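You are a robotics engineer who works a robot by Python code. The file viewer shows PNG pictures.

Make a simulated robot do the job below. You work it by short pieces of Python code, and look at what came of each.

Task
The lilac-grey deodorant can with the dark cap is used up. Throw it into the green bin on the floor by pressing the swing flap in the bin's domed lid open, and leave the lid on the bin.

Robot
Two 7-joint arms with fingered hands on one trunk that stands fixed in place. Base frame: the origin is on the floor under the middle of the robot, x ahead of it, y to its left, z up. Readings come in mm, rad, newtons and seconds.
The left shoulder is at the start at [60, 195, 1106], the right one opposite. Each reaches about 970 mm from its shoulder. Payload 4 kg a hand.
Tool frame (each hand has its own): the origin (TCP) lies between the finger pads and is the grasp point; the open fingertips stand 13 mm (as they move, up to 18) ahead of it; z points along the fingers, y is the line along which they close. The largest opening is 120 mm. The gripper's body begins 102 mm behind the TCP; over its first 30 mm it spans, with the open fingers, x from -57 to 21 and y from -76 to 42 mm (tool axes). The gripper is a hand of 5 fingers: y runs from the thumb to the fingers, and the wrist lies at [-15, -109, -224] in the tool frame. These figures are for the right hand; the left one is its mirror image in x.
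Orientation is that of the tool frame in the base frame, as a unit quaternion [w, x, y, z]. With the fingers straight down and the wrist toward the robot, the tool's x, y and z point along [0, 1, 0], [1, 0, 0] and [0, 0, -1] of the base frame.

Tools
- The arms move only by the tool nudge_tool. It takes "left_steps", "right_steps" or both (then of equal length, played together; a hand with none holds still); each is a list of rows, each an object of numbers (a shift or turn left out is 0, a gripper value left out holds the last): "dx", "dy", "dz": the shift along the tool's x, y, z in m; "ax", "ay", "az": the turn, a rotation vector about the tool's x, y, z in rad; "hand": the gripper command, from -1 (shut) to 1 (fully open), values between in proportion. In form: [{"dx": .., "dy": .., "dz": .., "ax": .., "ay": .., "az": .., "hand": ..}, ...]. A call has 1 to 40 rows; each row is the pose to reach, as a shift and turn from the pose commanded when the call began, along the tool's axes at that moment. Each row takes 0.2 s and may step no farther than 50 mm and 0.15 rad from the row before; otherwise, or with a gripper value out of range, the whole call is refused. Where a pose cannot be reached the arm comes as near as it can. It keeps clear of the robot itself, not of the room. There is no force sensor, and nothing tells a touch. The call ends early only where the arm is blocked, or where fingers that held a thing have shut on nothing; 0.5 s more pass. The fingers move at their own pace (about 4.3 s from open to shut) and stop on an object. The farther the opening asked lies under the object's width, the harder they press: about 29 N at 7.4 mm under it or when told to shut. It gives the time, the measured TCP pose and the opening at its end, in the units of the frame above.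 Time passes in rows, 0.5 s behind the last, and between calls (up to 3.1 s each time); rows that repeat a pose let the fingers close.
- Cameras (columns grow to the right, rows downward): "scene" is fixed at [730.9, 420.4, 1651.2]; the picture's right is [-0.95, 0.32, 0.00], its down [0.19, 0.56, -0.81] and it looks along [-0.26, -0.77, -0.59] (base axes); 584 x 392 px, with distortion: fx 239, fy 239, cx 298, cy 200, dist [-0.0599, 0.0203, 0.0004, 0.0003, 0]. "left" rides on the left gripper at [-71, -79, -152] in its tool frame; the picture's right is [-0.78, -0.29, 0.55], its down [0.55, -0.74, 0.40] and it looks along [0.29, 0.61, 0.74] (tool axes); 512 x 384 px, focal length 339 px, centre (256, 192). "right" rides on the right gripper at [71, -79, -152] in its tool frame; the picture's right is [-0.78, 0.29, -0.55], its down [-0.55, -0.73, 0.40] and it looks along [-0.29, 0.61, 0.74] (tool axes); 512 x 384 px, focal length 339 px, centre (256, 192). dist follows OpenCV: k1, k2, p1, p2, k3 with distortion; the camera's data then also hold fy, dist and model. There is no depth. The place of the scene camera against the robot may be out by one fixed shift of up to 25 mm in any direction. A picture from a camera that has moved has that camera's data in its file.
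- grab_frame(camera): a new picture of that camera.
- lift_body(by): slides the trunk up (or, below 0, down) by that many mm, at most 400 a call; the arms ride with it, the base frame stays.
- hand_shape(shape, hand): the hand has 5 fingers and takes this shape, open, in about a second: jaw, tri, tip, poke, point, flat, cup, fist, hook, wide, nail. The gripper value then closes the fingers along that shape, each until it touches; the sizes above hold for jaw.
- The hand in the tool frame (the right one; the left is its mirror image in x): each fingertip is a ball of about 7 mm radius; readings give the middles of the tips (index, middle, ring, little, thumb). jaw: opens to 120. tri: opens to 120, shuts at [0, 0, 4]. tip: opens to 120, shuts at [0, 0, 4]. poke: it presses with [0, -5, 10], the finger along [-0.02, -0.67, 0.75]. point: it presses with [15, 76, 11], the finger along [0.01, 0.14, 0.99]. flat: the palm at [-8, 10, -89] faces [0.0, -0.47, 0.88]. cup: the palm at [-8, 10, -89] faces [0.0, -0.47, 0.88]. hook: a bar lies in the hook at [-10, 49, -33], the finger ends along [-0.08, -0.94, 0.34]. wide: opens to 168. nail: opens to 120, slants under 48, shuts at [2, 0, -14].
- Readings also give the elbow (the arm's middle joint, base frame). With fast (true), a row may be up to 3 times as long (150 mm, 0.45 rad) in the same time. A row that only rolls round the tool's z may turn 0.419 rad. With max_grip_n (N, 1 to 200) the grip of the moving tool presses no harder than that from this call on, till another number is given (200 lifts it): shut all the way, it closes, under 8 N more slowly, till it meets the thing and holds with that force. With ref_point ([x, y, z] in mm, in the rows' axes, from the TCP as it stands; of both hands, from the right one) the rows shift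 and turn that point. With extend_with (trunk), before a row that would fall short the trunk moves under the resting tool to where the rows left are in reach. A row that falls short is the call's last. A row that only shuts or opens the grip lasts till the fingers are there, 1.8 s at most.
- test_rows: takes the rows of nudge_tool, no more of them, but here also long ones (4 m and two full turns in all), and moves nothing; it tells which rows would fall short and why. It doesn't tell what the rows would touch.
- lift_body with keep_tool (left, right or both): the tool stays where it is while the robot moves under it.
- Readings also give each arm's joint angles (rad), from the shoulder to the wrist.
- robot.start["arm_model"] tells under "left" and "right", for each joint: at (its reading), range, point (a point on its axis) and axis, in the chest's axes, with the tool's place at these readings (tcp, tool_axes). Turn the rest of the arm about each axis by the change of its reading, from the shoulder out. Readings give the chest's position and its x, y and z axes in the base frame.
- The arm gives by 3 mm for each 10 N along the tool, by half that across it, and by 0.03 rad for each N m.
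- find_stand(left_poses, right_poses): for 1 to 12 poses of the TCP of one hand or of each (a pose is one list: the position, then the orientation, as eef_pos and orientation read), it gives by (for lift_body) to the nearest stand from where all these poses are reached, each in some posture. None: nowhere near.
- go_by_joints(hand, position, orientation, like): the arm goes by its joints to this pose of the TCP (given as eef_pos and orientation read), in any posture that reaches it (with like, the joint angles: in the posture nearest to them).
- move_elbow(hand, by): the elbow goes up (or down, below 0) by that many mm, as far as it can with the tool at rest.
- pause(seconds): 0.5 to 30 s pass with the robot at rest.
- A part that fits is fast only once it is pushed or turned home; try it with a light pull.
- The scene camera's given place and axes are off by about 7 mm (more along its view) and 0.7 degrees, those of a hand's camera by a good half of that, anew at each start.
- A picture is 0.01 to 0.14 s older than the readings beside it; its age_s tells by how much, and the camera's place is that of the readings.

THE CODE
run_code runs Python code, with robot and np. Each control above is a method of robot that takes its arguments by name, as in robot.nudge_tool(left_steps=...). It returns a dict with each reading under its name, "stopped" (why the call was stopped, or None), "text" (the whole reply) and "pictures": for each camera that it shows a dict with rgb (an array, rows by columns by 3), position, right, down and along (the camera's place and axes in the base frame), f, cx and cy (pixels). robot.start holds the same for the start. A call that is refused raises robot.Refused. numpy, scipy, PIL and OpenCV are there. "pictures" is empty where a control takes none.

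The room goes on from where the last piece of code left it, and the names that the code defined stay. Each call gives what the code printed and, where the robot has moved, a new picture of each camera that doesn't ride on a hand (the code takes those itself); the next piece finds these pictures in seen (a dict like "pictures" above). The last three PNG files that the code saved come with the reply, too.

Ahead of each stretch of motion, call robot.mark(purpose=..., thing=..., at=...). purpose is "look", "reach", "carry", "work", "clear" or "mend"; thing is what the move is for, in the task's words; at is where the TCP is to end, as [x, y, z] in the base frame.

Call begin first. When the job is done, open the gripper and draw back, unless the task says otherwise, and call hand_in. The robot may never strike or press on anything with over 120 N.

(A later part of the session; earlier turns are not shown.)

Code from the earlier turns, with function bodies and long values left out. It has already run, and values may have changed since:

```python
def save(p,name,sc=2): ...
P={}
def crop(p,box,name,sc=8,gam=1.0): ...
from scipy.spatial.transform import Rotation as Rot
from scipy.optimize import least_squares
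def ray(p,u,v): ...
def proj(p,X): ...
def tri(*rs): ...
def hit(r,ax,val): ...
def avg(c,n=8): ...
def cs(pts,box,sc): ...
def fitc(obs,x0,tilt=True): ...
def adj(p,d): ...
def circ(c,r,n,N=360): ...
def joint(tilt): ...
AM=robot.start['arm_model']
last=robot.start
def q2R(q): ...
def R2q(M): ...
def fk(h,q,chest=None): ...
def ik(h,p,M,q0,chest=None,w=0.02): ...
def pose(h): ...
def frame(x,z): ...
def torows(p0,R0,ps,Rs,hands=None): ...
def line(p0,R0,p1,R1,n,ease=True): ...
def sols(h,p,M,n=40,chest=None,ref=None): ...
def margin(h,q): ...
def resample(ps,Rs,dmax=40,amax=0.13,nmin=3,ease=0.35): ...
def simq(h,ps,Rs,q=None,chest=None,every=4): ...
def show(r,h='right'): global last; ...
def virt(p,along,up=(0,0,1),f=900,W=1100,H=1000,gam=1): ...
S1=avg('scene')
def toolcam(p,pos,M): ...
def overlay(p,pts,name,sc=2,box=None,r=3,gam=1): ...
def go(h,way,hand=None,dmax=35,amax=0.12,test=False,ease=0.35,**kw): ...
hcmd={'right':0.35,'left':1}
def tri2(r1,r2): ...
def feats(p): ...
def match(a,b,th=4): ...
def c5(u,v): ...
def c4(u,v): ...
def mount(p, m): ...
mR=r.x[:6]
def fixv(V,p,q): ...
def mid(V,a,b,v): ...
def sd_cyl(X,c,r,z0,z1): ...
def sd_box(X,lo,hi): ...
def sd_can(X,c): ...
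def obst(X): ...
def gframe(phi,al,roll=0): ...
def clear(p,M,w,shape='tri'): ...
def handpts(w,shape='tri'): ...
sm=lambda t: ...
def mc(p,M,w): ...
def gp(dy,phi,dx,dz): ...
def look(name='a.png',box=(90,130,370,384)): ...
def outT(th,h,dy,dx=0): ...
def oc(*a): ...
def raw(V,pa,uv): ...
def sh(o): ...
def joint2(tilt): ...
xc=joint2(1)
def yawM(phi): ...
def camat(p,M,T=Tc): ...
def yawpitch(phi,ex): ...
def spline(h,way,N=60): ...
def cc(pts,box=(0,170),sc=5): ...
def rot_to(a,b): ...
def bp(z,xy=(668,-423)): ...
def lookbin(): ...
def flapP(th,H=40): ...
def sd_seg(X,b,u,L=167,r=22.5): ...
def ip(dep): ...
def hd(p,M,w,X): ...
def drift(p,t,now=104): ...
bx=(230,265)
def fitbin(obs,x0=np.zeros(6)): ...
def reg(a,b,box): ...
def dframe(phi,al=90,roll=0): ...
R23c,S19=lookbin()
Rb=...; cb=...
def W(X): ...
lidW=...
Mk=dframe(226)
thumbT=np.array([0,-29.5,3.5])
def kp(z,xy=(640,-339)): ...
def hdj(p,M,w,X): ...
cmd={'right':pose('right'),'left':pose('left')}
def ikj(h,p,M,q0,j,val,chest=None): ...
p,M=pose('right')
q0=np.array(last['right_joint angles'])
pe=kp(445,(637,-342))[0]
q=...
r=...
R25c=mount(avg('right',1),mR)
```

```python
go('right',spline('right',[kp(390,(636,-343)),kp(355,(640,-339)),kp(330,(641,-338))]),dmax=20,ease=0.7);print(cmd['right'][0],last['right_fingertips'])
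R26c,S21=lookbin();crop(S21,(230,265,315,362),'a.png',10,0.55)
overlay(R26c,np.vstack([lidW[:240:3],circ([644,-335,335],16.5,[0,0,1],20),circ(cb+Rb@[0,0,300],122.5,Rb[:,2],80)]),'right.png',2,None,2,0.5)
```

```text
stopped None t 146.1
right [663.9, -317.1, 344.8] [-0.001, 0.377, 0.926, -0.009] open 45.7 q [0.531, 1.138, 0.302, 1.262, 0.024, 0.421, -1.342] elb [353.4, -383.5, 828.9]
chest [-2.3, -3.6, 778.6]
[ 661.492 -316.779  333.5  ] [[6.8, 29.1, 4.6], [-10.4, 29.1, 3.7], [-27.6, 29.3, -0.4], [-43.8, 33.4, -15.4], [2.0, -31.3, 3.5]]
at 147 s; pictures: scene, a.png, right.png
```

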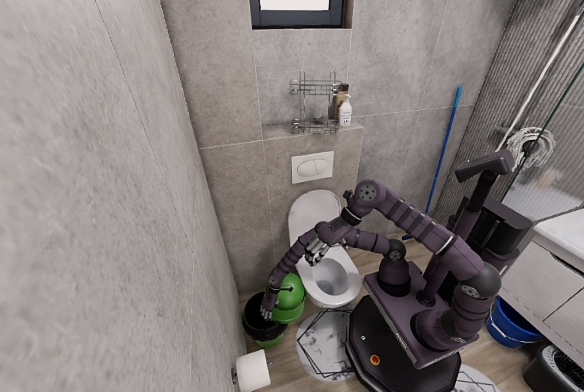

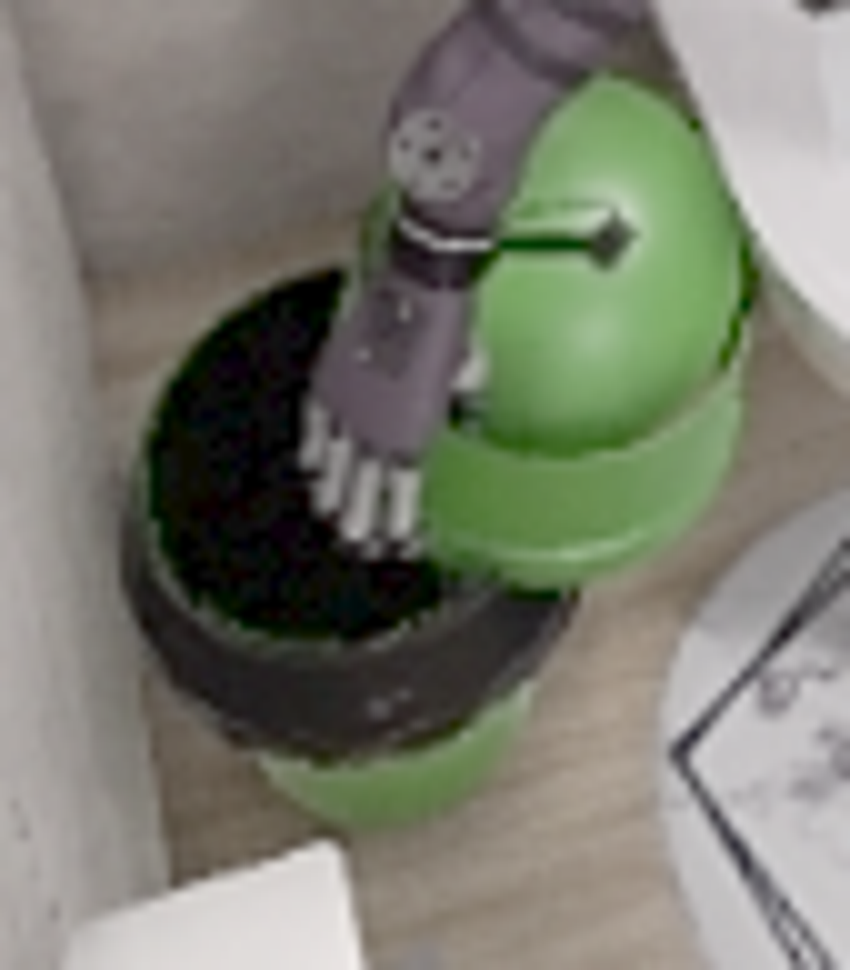

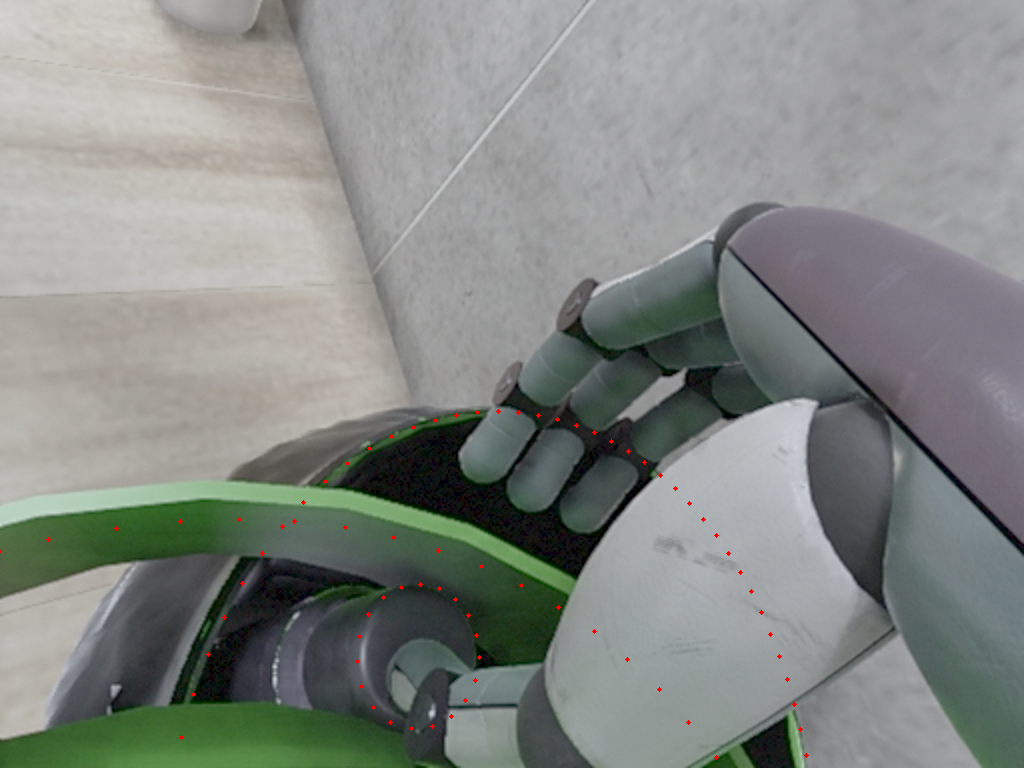

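```python
def arc(ang,r_,z,ctr=(567,-413)):
    a=np.radians(ang);M=dframe(180+ang);return np.array([ctr[0]+r_*np.cos(a),ctr[1]+r_*np.sin(a),z])-M@thumbT,M
way=[arc(46,105,338)]+[arc(a_,r_,z) for a_,r_,z in[(38,103,338),(30,101,338),(22,100,337),(14,99,335),(8,99,333)]]
print([(hdj(*w,44,lidW),hdj(*w,44,W(flapP(44)))) for w in way])
robot.mark(purpose='mend',thing='lilac-grey deodorant can',at=[float(v) for v in way[-1][0]])
go('right',way,dmax=9,amax=0.08);print(cmd['right'][0],last['right_fingertips'])
R27c,S22=lookbin();crop(S22,(230,265,315,362),'a.png',12,0.55)
overlay(R27c,np.vstack([lidW[:240:3],circ([644,-335,335],16.5,[0,0,1],20),circ(cb+Rb@[0,0,300],122.5,Rb[:,2],80)]),'right.png',2,None,2,0.5)
```

```text
[(16.4, 25.6), (19.2, 20.7), (19.8, 15.1), (18.3, 9.2), (16.0, 2.4), (14.9, -3.1)]
stopped None t 150.1
right [695.4, -397.5, 342.0] [-0.001, 0.655, 0.756, 0.0] open 44.2 q [0.412, 1.138, 0.028, 1.208, 0.255, 0.127, -0.909] elb [370.1, -357.4, 837.3]
chest [-1.9, -1.4, 778.6]
[ 694.249 -395.116  336.5  ] [[6.8, 29.1, 4.6], [-10.4, 29.1, 3.7], [-27.6, 29.3, -0.4], [-43.8, 33.4, -15.4], [-0.2, -29.3, 3.6]]
at 151 s; pictures: scene, a.png, right.png
```

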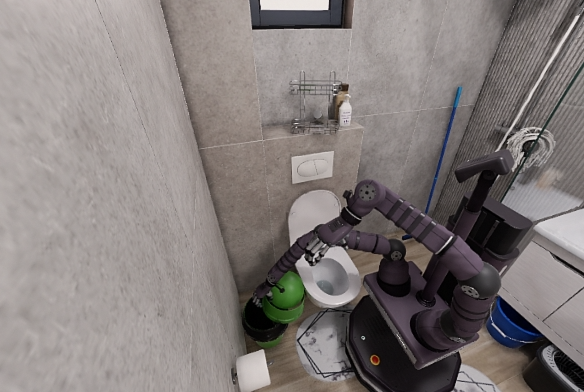

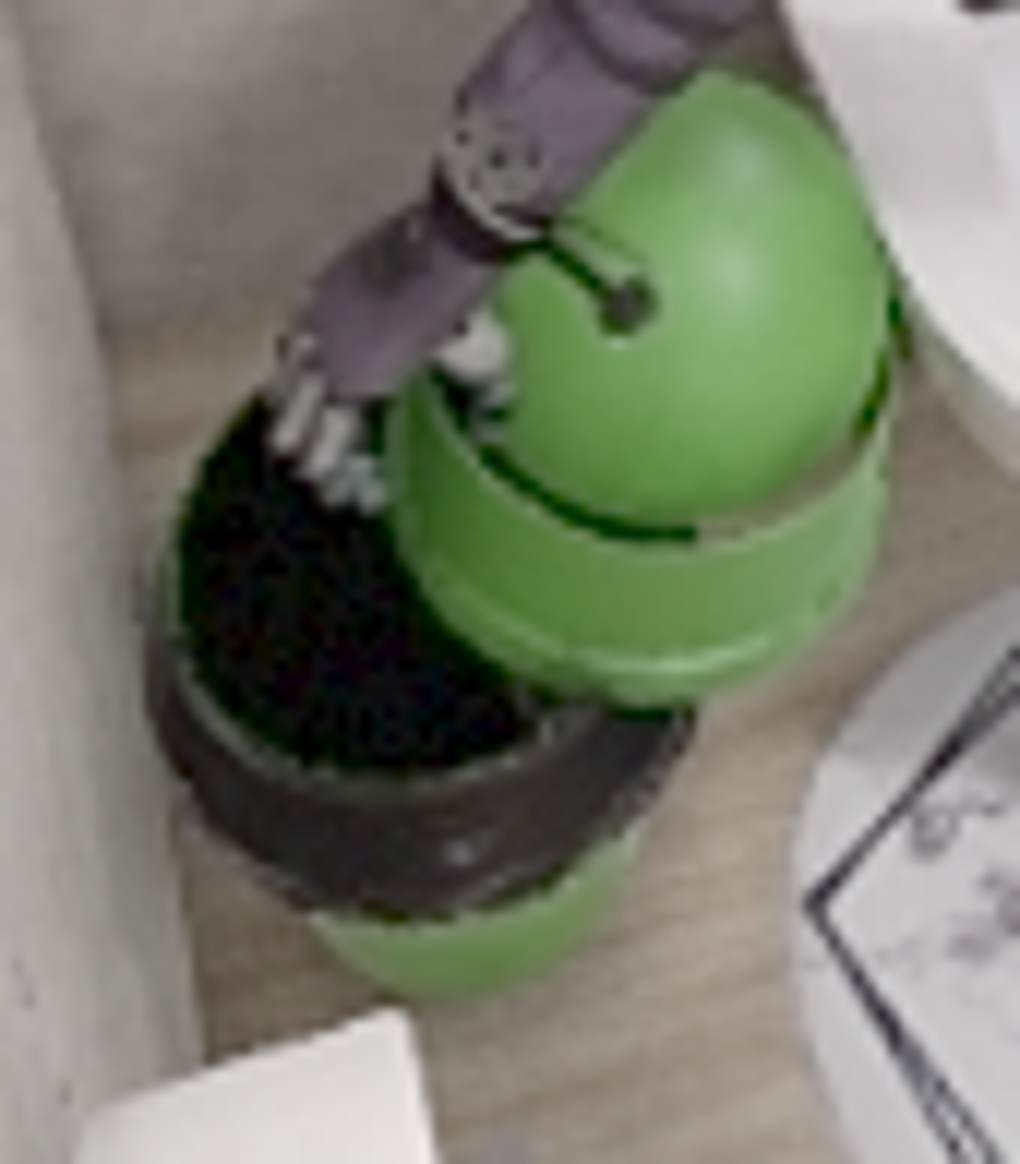

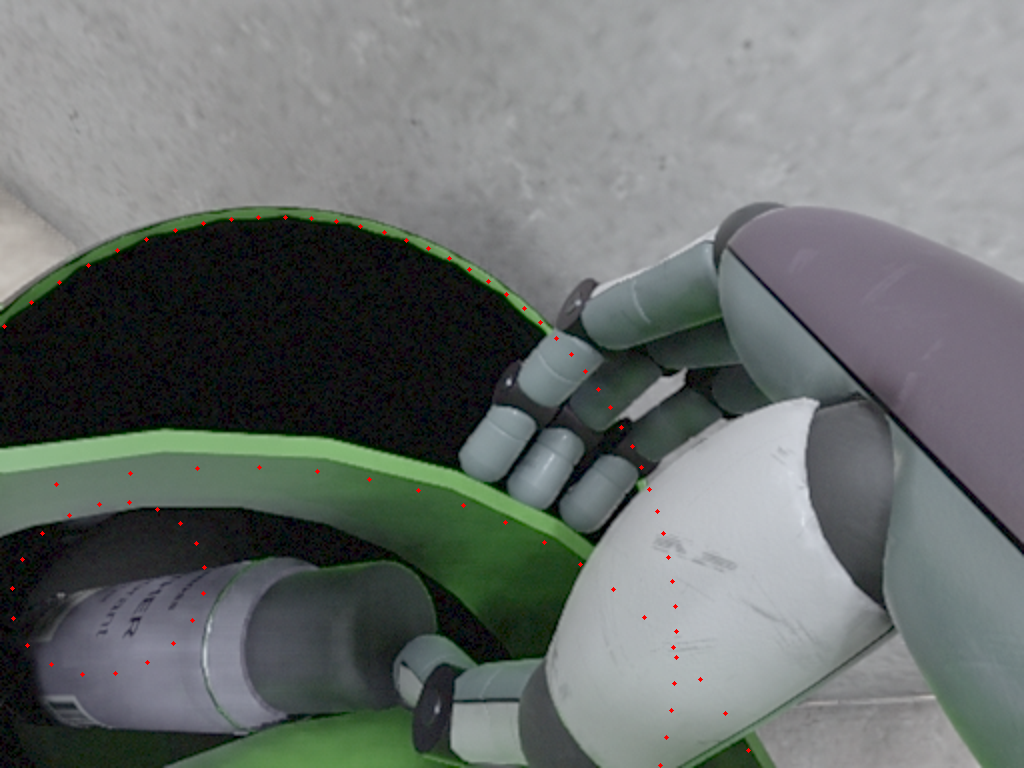

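```python
go('right',[arc(6,100,344),arc(7,102,356)],dmax=8,amax=0.08);print(cmd['right'][0],last['right_fingertips'])
R28c,S23=lookbin();crop(S23,(230,265,315,362),'a.png',12,0.55);crop(R28c,(0,0,512,384),'right.png',2,0.5)
```

```text
stopped None t 152.1
right [696.4, -395.1, 359.8] [0.0, 0.664, 0.748, -0.001] open 44.3 q [0.375, 1.096, -0.01, 1.248, 0.276, 0.12, -0.874] elb [367.0, -353.1, 855.7]
chest [-1.6, -1.4, 778.6]
[ 697.52  -396.974  359.5  ] [[6.8, 29.1, 4.6], [-10.4, 29.1, 3.7], [-27.6, 29.3, -0.4], [-43.8, 33.4, -15.4], [0.2, -30.6, 3.1]]
at 153 s; pictures: scene, a.png, right.png
```

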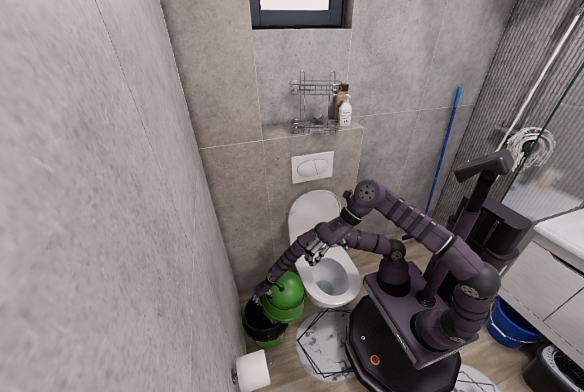

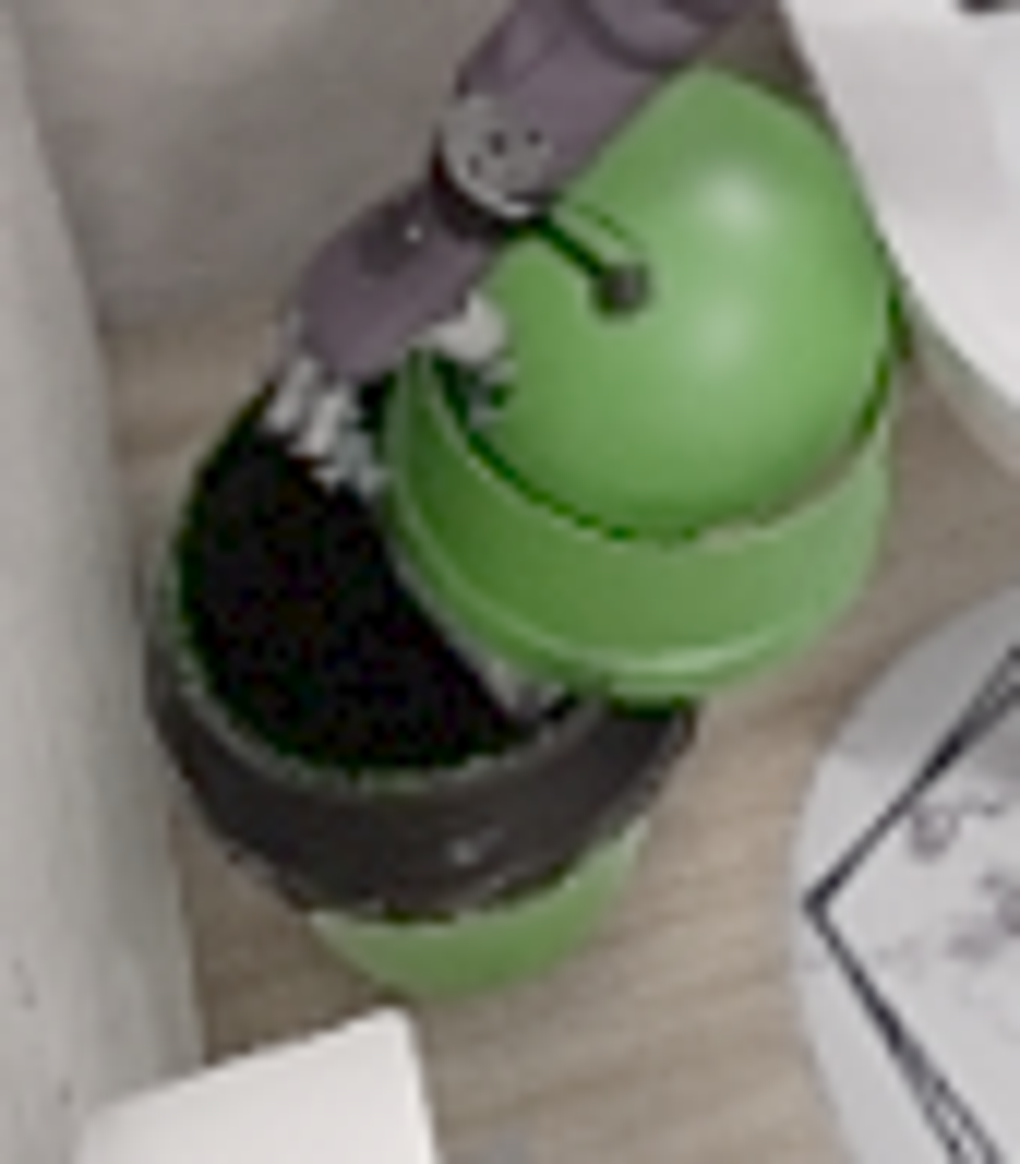

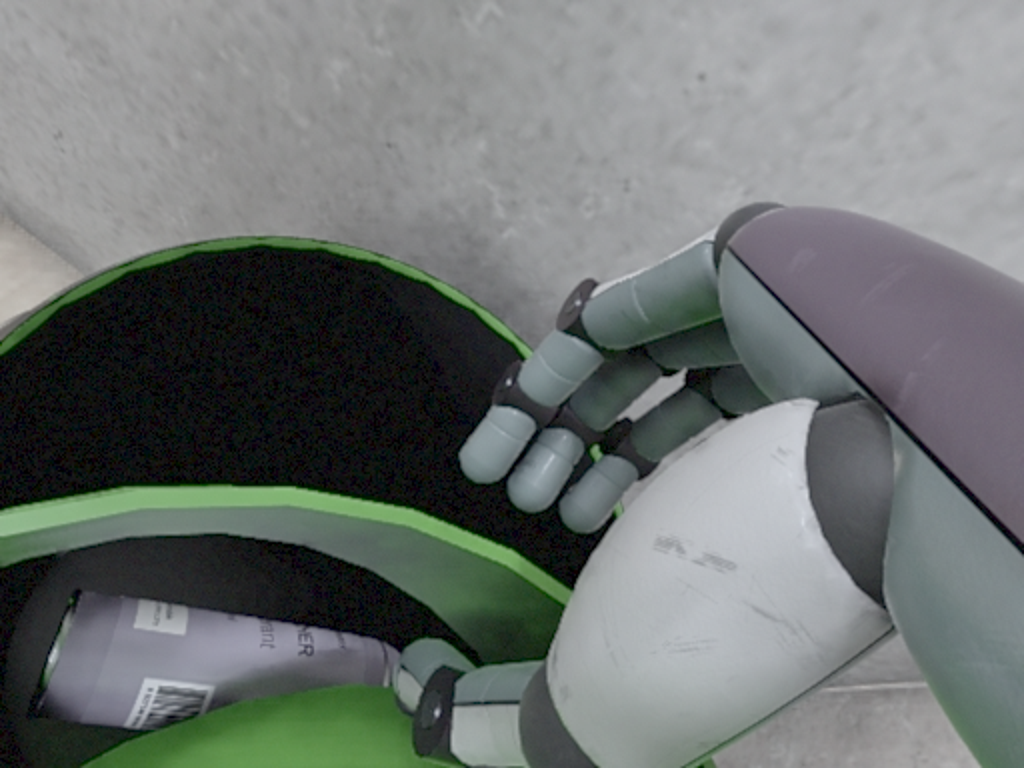

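```python
op5=[(R28c,cc([(5,535),(125,508),(275,507),(400,525),(500,560),(555,600)],(0,0),2)),(R27c,cc([(5,472),(155,450),(315,460),(445,487),(545,533),(580,560)],(0,0),2)),
(R26c,cc([(5,532),(45,518),(205,499),(350,508),(465,541),(560,592)],(0,0),2)),(R25c,cc([(5,608),(70,587),(170,578),(260,587),(335,611),(395,648)],(0,0),2)),
(R23c,cc([(203,760),(222,715),(254,660),(298,603),(348,556),(402,523),(450,507),(490,504)],(0,0),2))]
O5=fitc(op5,[567,-413,366,120]);print(O5)
g=O5[0];lc=g[:3];ln=np.array([g[4],g[5],1]);ln/=np.linalg.norm(ln)
rm5=[(R28c,cc([(5,350),(60,305),(130,270),(210,247),(290,243),(370,258),(440,288),(510,338)],(0,0),2)),(R27c,cc([(5,325),(70,272),(150,232),(230,214),(310,214),(390,232),(470,270),(540,320)],(0,0),2)),
(R23c,cc([(5,450),(50,385),(120,337),(200,314),(270,315),(340,332),(400,366),(455,428),(485,487),(5,695),(60,760)],(0,0),2)),(R25c,cc([(148,690),(165,640),(240,555),(300,507),(380,481),(460,490),(530,527),(570,570)],(0,0),2))]
B5=fitc(rm5,[702,-391,300,122],False);print(B5)
E=circ(lc,g[3]+1.2,ln);p,M=pose('right');Et=(E-p)@M;i=np.where(Et[:,1]>-60,np.abs(Et[:,0]),1e9).argmin();print('edge',E[i],'tool',Et[i], 'dir',np.degrees(np.arctan2(*(B5[0][:2]-lc[:2])[::-1])))
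```

```text
(array([ 567.3 , -410.83,  355.82,  120.7 ,   -0.27,   -0.09]), np.float64(0.6))
(array([ 705.85, -388.64,  293.1 ,  122.61]), np.float64(1.4))
edge [ 683.937 -397.224  388.536] tool [ -0.67  -12.67  -28.717] dir 9.09914745981599
at 153 s; pictures: none, as the robot has not moved
```

```python
pa,Ma=cmd['right']
robot.mark(purpose='mend',thing='green bin',at=[float(v) for v in pa+[0,0,18]])
show(robot.nudge_tool(right_steps=[{'hand':-1}]*3,max_grip_n=15));hcmd['right']=-1;print(last['right_fingertips'])
R29c=mount(avg('right',1),mR);crop(R29c,(0,0,512,384),'b.png',2,0.5)
go('right',spline('right',[(pa+[0,0,9],dframe(188)),(pa+[0,0,17],dframe(196)),(pa+[-1,1,19],dframe(217))]),dmax=4,amax=0.07,ease=0.5);print(cmd['right'][0],last['right_fingertips'])
R30c,S24=lookbin();crop(S24,(230,265,315,362),'a.png',12,0.55);crop(R30c,(0,0,512,384),'right.png',2,0.5)
```

```text
stopped None t 155.5
right [696.4, -395.3, 359.5] [0.001, 0.663, 0.749, 0.0] open 2.6 q [0.379, 1.096, -0.005, 1.248, 0.276, 0.119, -0.878] elb [367.9, -353.1, 854.6]
chest [-1.6, -1.5, 778.6]
[[5.6, 4.8, 4.8], [-10.4, 4.9, 3.5], [-28.3, 0.9, 0.3], [-42.6, 2.8, -15.0], [0.6, -12.5, 2.0]]
stopped None t 159.1
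right [696.7, -395.3, 376.2] [-0.001, 0.446, 0.895, 0.002] open 0.6 q [0.578, 1.141, 0.304, 1.061, 0.042, 0.541, -1.276] elb [344.2, -398.2, 824.0]
chest [-1.5, -2.3, 778.0]
[ 696.52  -395.974  378.5  ] [[5.6, 4.8, 4.8], [-10.4, 4.9, 3.5], [-28.3, 0.9, 0.3], [-42.6, 2.8, -15.0], [-0.7, -12.2, 4.1]]
at 160 s; pictures: scene, b.png, a.png, right.png
```

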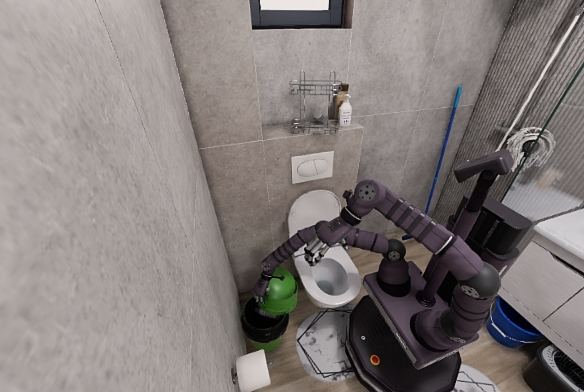

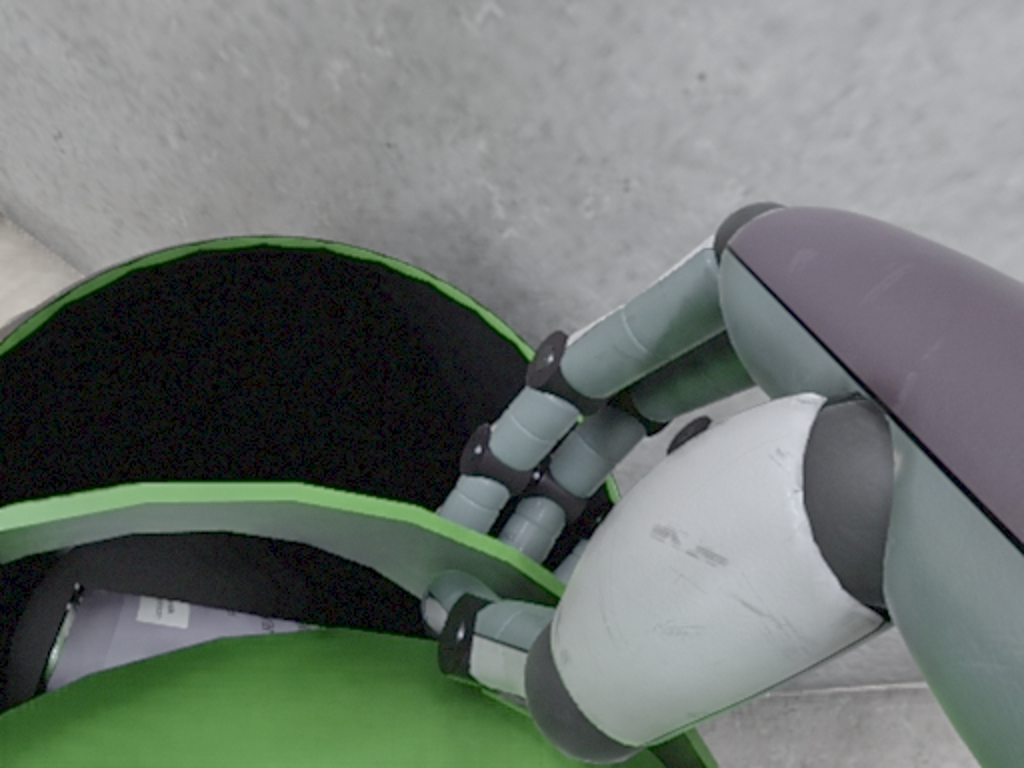

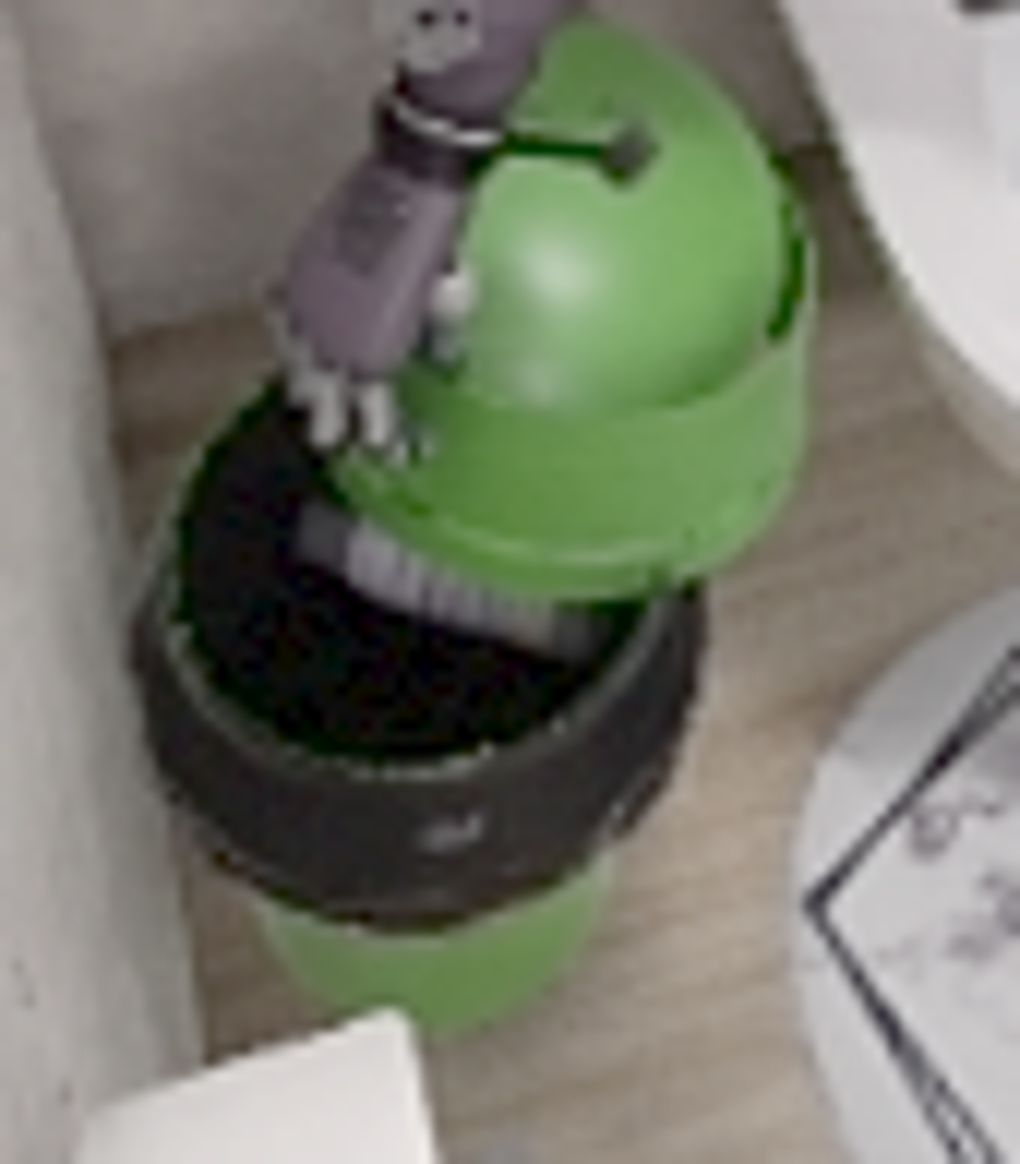

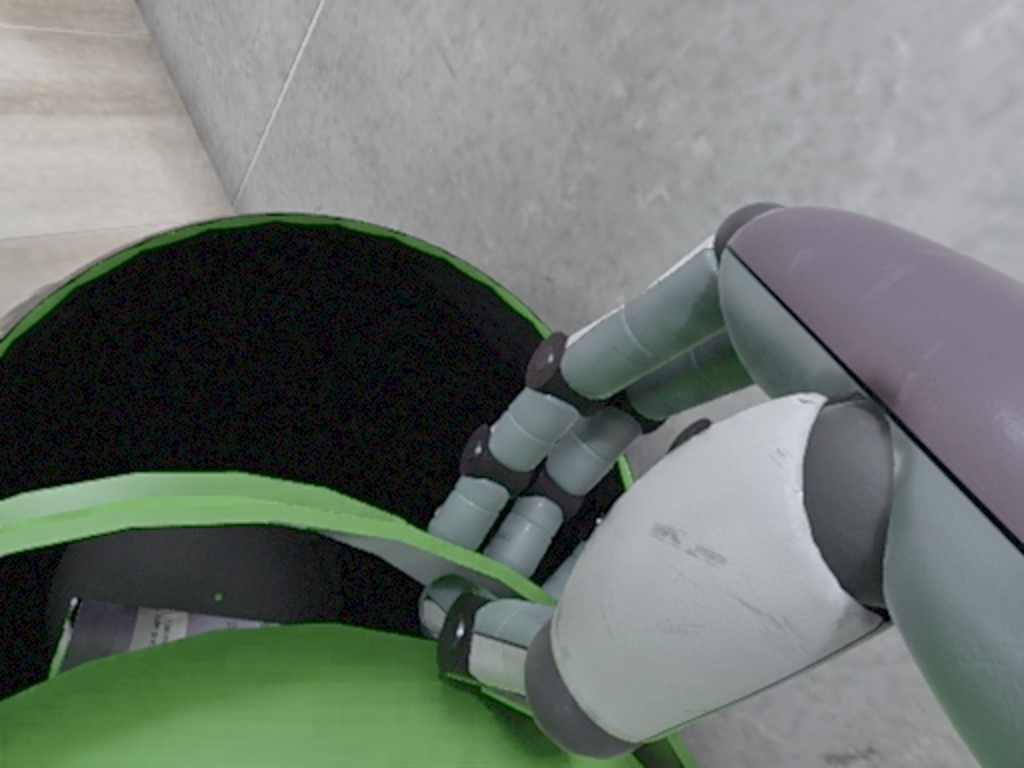

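```python
cb,Rb=fitbin([('bot',S24,cc([(275,940),(320,995),(450,1032),(520,1000),(580,940),(612,870)],bx,12),0.7),
('rim',S24,cc([(260,385),(200,460),(170,550),(175,640),(225,715),(310,765),(410,773),(500,748),(590,685),(645,600)],bx,12),0.5),
('rim',R30c,cc([(5,345),(60,290),(130,250),(200,226),(280,217),(360,228),(440,255),(510,300),(548,335),(622,470)],(0,0),2),1),
('op',R30c,cc([(5,552),(125,527),(270,524),(390,536),(490,572),(545,603)],(0,0),2),1)],np.array([60,0,10,0,0,-1.05]))
print('yaw',np.degrees(np.arctan2(Rb[1,0],Rb[0,0])))
p,M=pose('right');dpsi=61;Rz=Rot.from_rotvec([0,0,np.radians(dpsi)]).as_matrix();off=Rz@(cb-p);print('bottom offset',off)
pe=np.r_[np.array([648,-320])-off[:2],378.5];print(pe)
wayb=[(pe,dframe(217+dpsi))]
ps,Rs=go('right',wayb,dmax=6,amax=0.09,ease=0.7,test=True);simq('right',ps,Rs);
```

```text
bottom centre [ 722.335 -367.528   13.453] axis [-0.064 -0.029  0.998] rot deg [  3.403  -2.516 -59.059] rms 1.2029369291008116 lowest [ 631.039 -408.683    6.368]
yaw -59.10136534885315
bottom offset [ -11.862   35.885 -362.747]
[ 659.862 -355.885  378.5  ]
17 every row is in reach
right fingertips at the last pose, as now bent (base frame): [[653.0, -352.0, 374.0], [670.0, -349.0, 375.0], [687.0, -351.0, 379.0], [702.0, -347.0, 394.0], [661.0, -369.0, 375.0]]
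0 [ 696. -395.  378.] [ 0.59  1.13  0.31  1.07  0.04  0.56 -1.3 ] 0.0 elb [ 347. -399.  826.] wr [ 620. -474.  602.]
4 [ 688. -387.  378.] [ 0.61  1.17  0.38  0.99 -0.02  0.73 -1.45] 0.0 elb [ 348. -400.  812.] wr [ 631. -481.  602.]
8 [ 677. -374.  378.] [ 0.6   1.25  0.45  0.85 -0.12  1.   -1.66] 0.0 elb [ 356. -391.  788.] wr [ 654. -481.  602.]
12 [ 666. -362.  378.] [ 0.56  1.33  0.5   0.7  -0.22  1.25 -1.87] 0.0 elb [ 369. -370.  766.] wr [ 677. -471.  602.]
16 [ 660. -356.  378.] [ 0.52  1.38  0.53  0.62 -0.28  1.38 -1.98] 0.0 elb [ 377. -355.  753.] wr [ 690. -461.  602.]
at 161 s; pictures: scene
```

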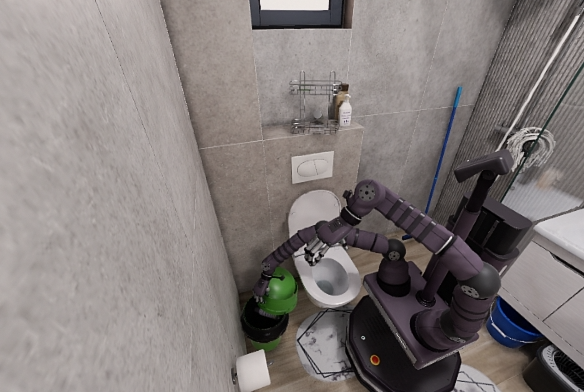

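```python
Mz=dframe(276)
robot.mark(purpose='mend',thing='green bin',at=[650,-325,360])
go('right',spline('right',[([668,-359,378.5],dframe(263)),([659,-348,376],Mz),([658,-345,368],Mz),([650,-325,360.5],Mz)]),dmax=5,amax=0.09,ease=0.6);print(cmd['right'][0],last['right_fingertips'])
R31c,S25=lookbin();crop(S25,(230,265,315,362),'a.png',12,0.55);crop(R31c,(0,0,512,384),'right.png',2,0.5);crop(P['scene'],(230,265,315,362),'b.png',12,0.55)
```

```text
stopped None t 166.3
right [651.1, -326.1, 362.8] [0.004, -0.052, 0.999, 0.0] open 0.4 q [0.534, 1.33, 0.492, 0.819, -0.246, 1.206, -1.922] elb [370.5, -365.2, 769.8]
chest [-1.7, -2.1, 778.1]
[ 650.  -325.   360.5] [[5.6, 4.8, 4.8], [-11.1, 4.0, 4.3], [-27.7, -0.6, -0.2], [-42.6, 2.8, -15.0], [-0.7, -12.2, 4.1]]
at 166 s; pictures: scene, a.png, right.png, b.png
```

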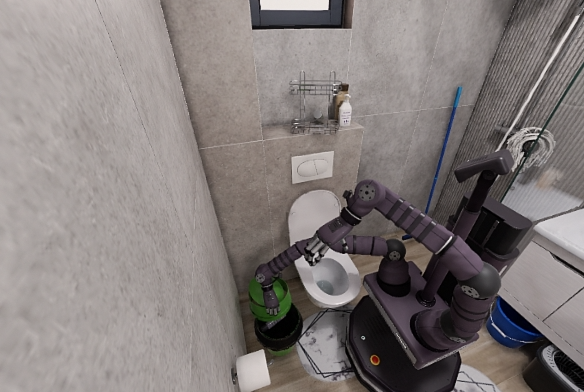

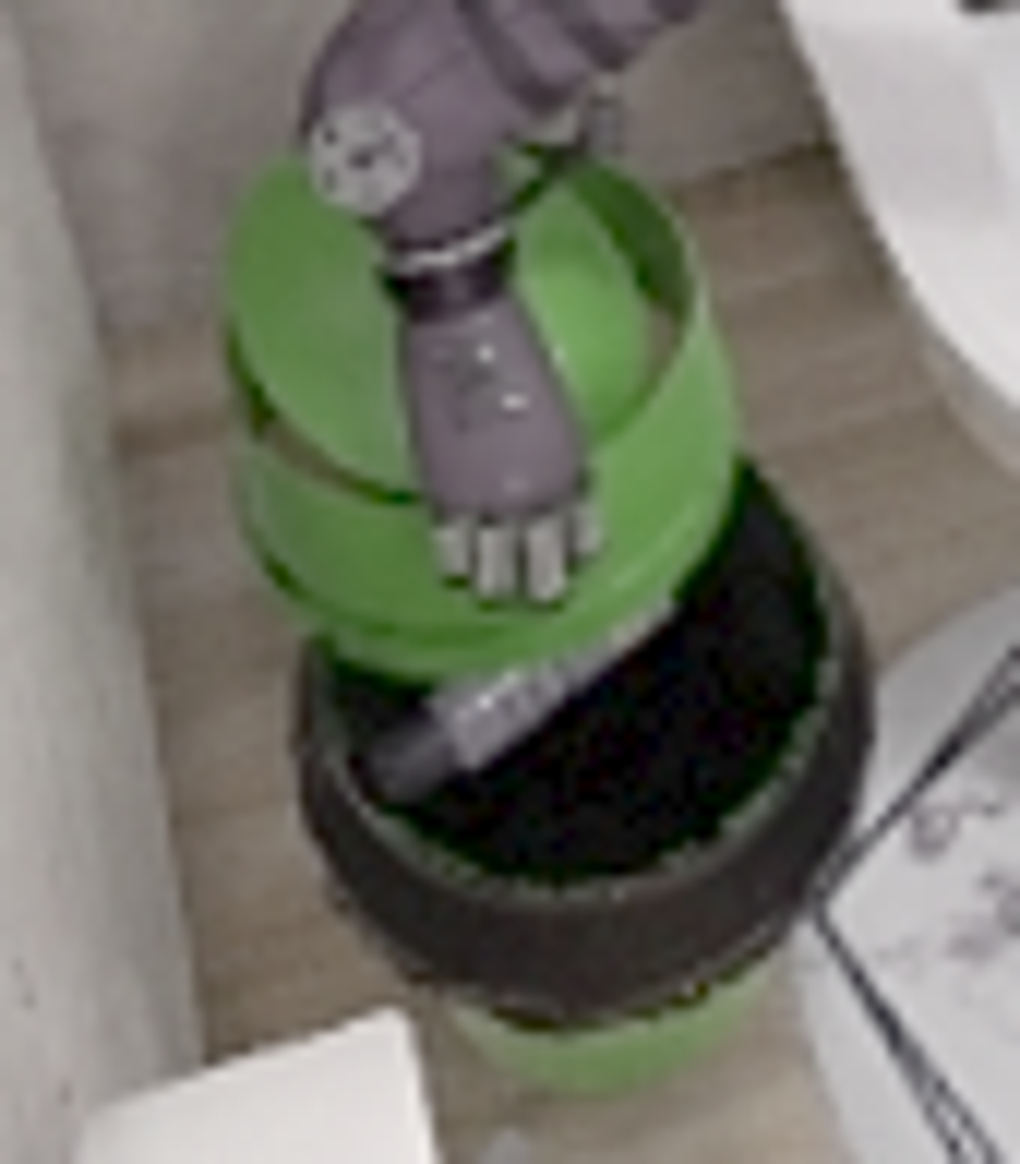

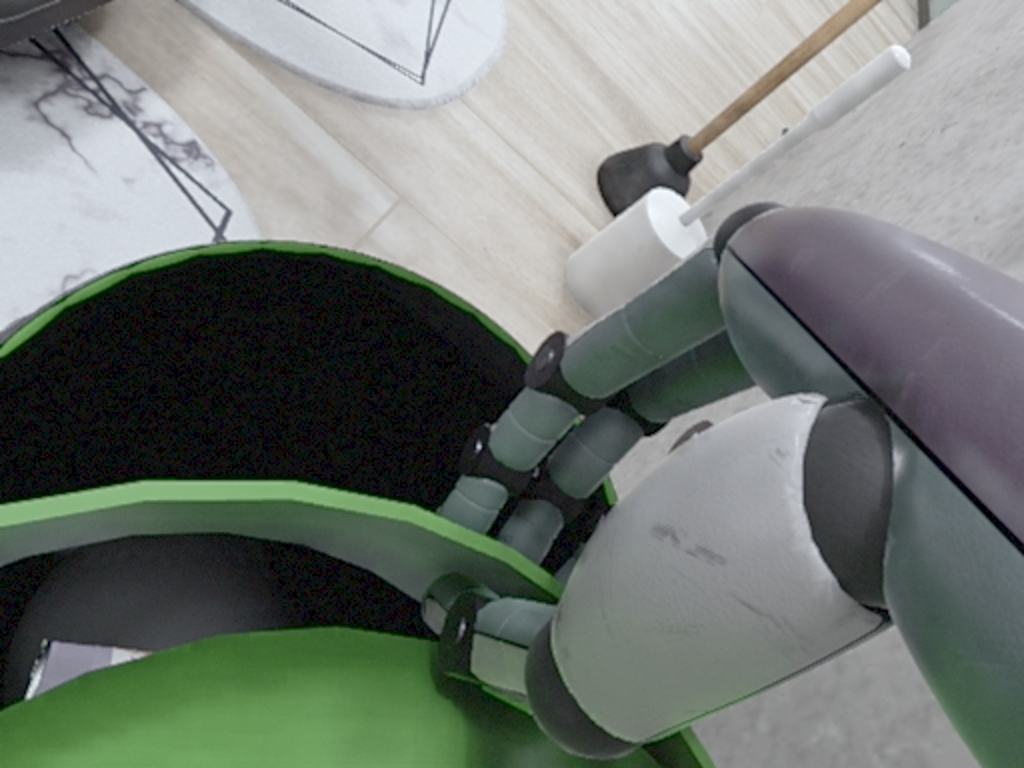

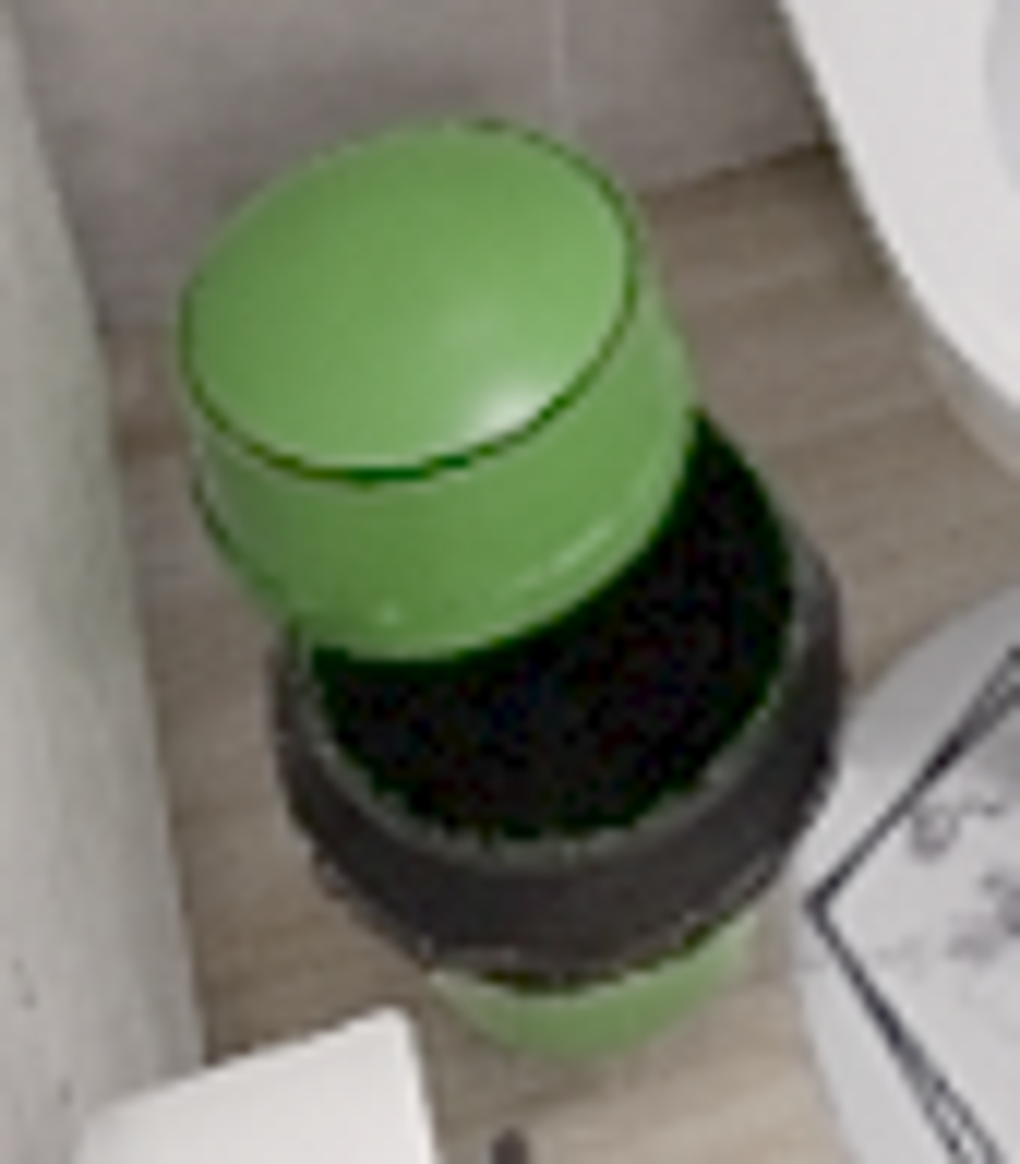

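```python
robot.mark(purpose='clear',thing='green bin',at=[640,-345,800])
show(robot.nudge_tool(right_steps=[{'hand':-0.3}]));hcmd['right']=-0.3
go('right',spline('right',[([650,-329,385],Mz),([650,-332,415],Mz),([640,-345,470],dframe(255))]),dmax=18,ease=0.5)
show(robot.lift_body(by=330),'both');cmd={'right':pose('right'),'left':pose('left')}
S26=adj(avg('scene',4),xc[:6]);crop(S26,(230,265,315,362),'a.png',10,0.55)
VS4=virt(S26,np.array([220,-820,1340])-S26['position'],f=3000);save(VS4,'b.png',1)
VS0=virt(adj(S1,xc[:6]),np.array([220,-820,1340])-S26['position'],f=3000);save(VS0,'c.png',1)
```

```text
stopped None t 171.7
right [650.5, -325.3, 361.8] [-0.001, -0.051, 0.999, 0.002] open 50.8 q [0.534, 1.339, 0.496, 0.805, -0.248, 1.218, -1.922] elb [371.4, -362.3, 767.2]
chest [-1.8, -2.0, 778.1]
stopped None t 174.1
right [638.8, -344.9, 468.5] [-0.001, 0.13, 0.992, 0.004] open 45.4 q [0.583, 0.958, 0.419, 1.21, -0.03, 0.962, -1.663] elb [327.9, -399.4, 883.0]
chest [-1.6, -3.2, 777.1]
stopped None t 178.8
left [483.0, -69.5, 1381.6] [0.0, 0.708, 0.707, 0.001] open 119.7 q [-0.656, 0.337, 0.464, 1.316, -0.871, 1.506, 1.028] elb [165.1, 209.1, 1442.5]
right [638.6, -345.2, 797.7] [-0.001, 0.13, 0.992, 0.005] open 47.1 q [0.583, 0.962, 0.421, 1.21, -0.028, 0.96, -1.665] elb [328.0, -404.0, 1213.6]
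chest [-1.3, -3.4, 1108.9]
at 179 s; pictures: scene, a.png, b.png, c.png
```

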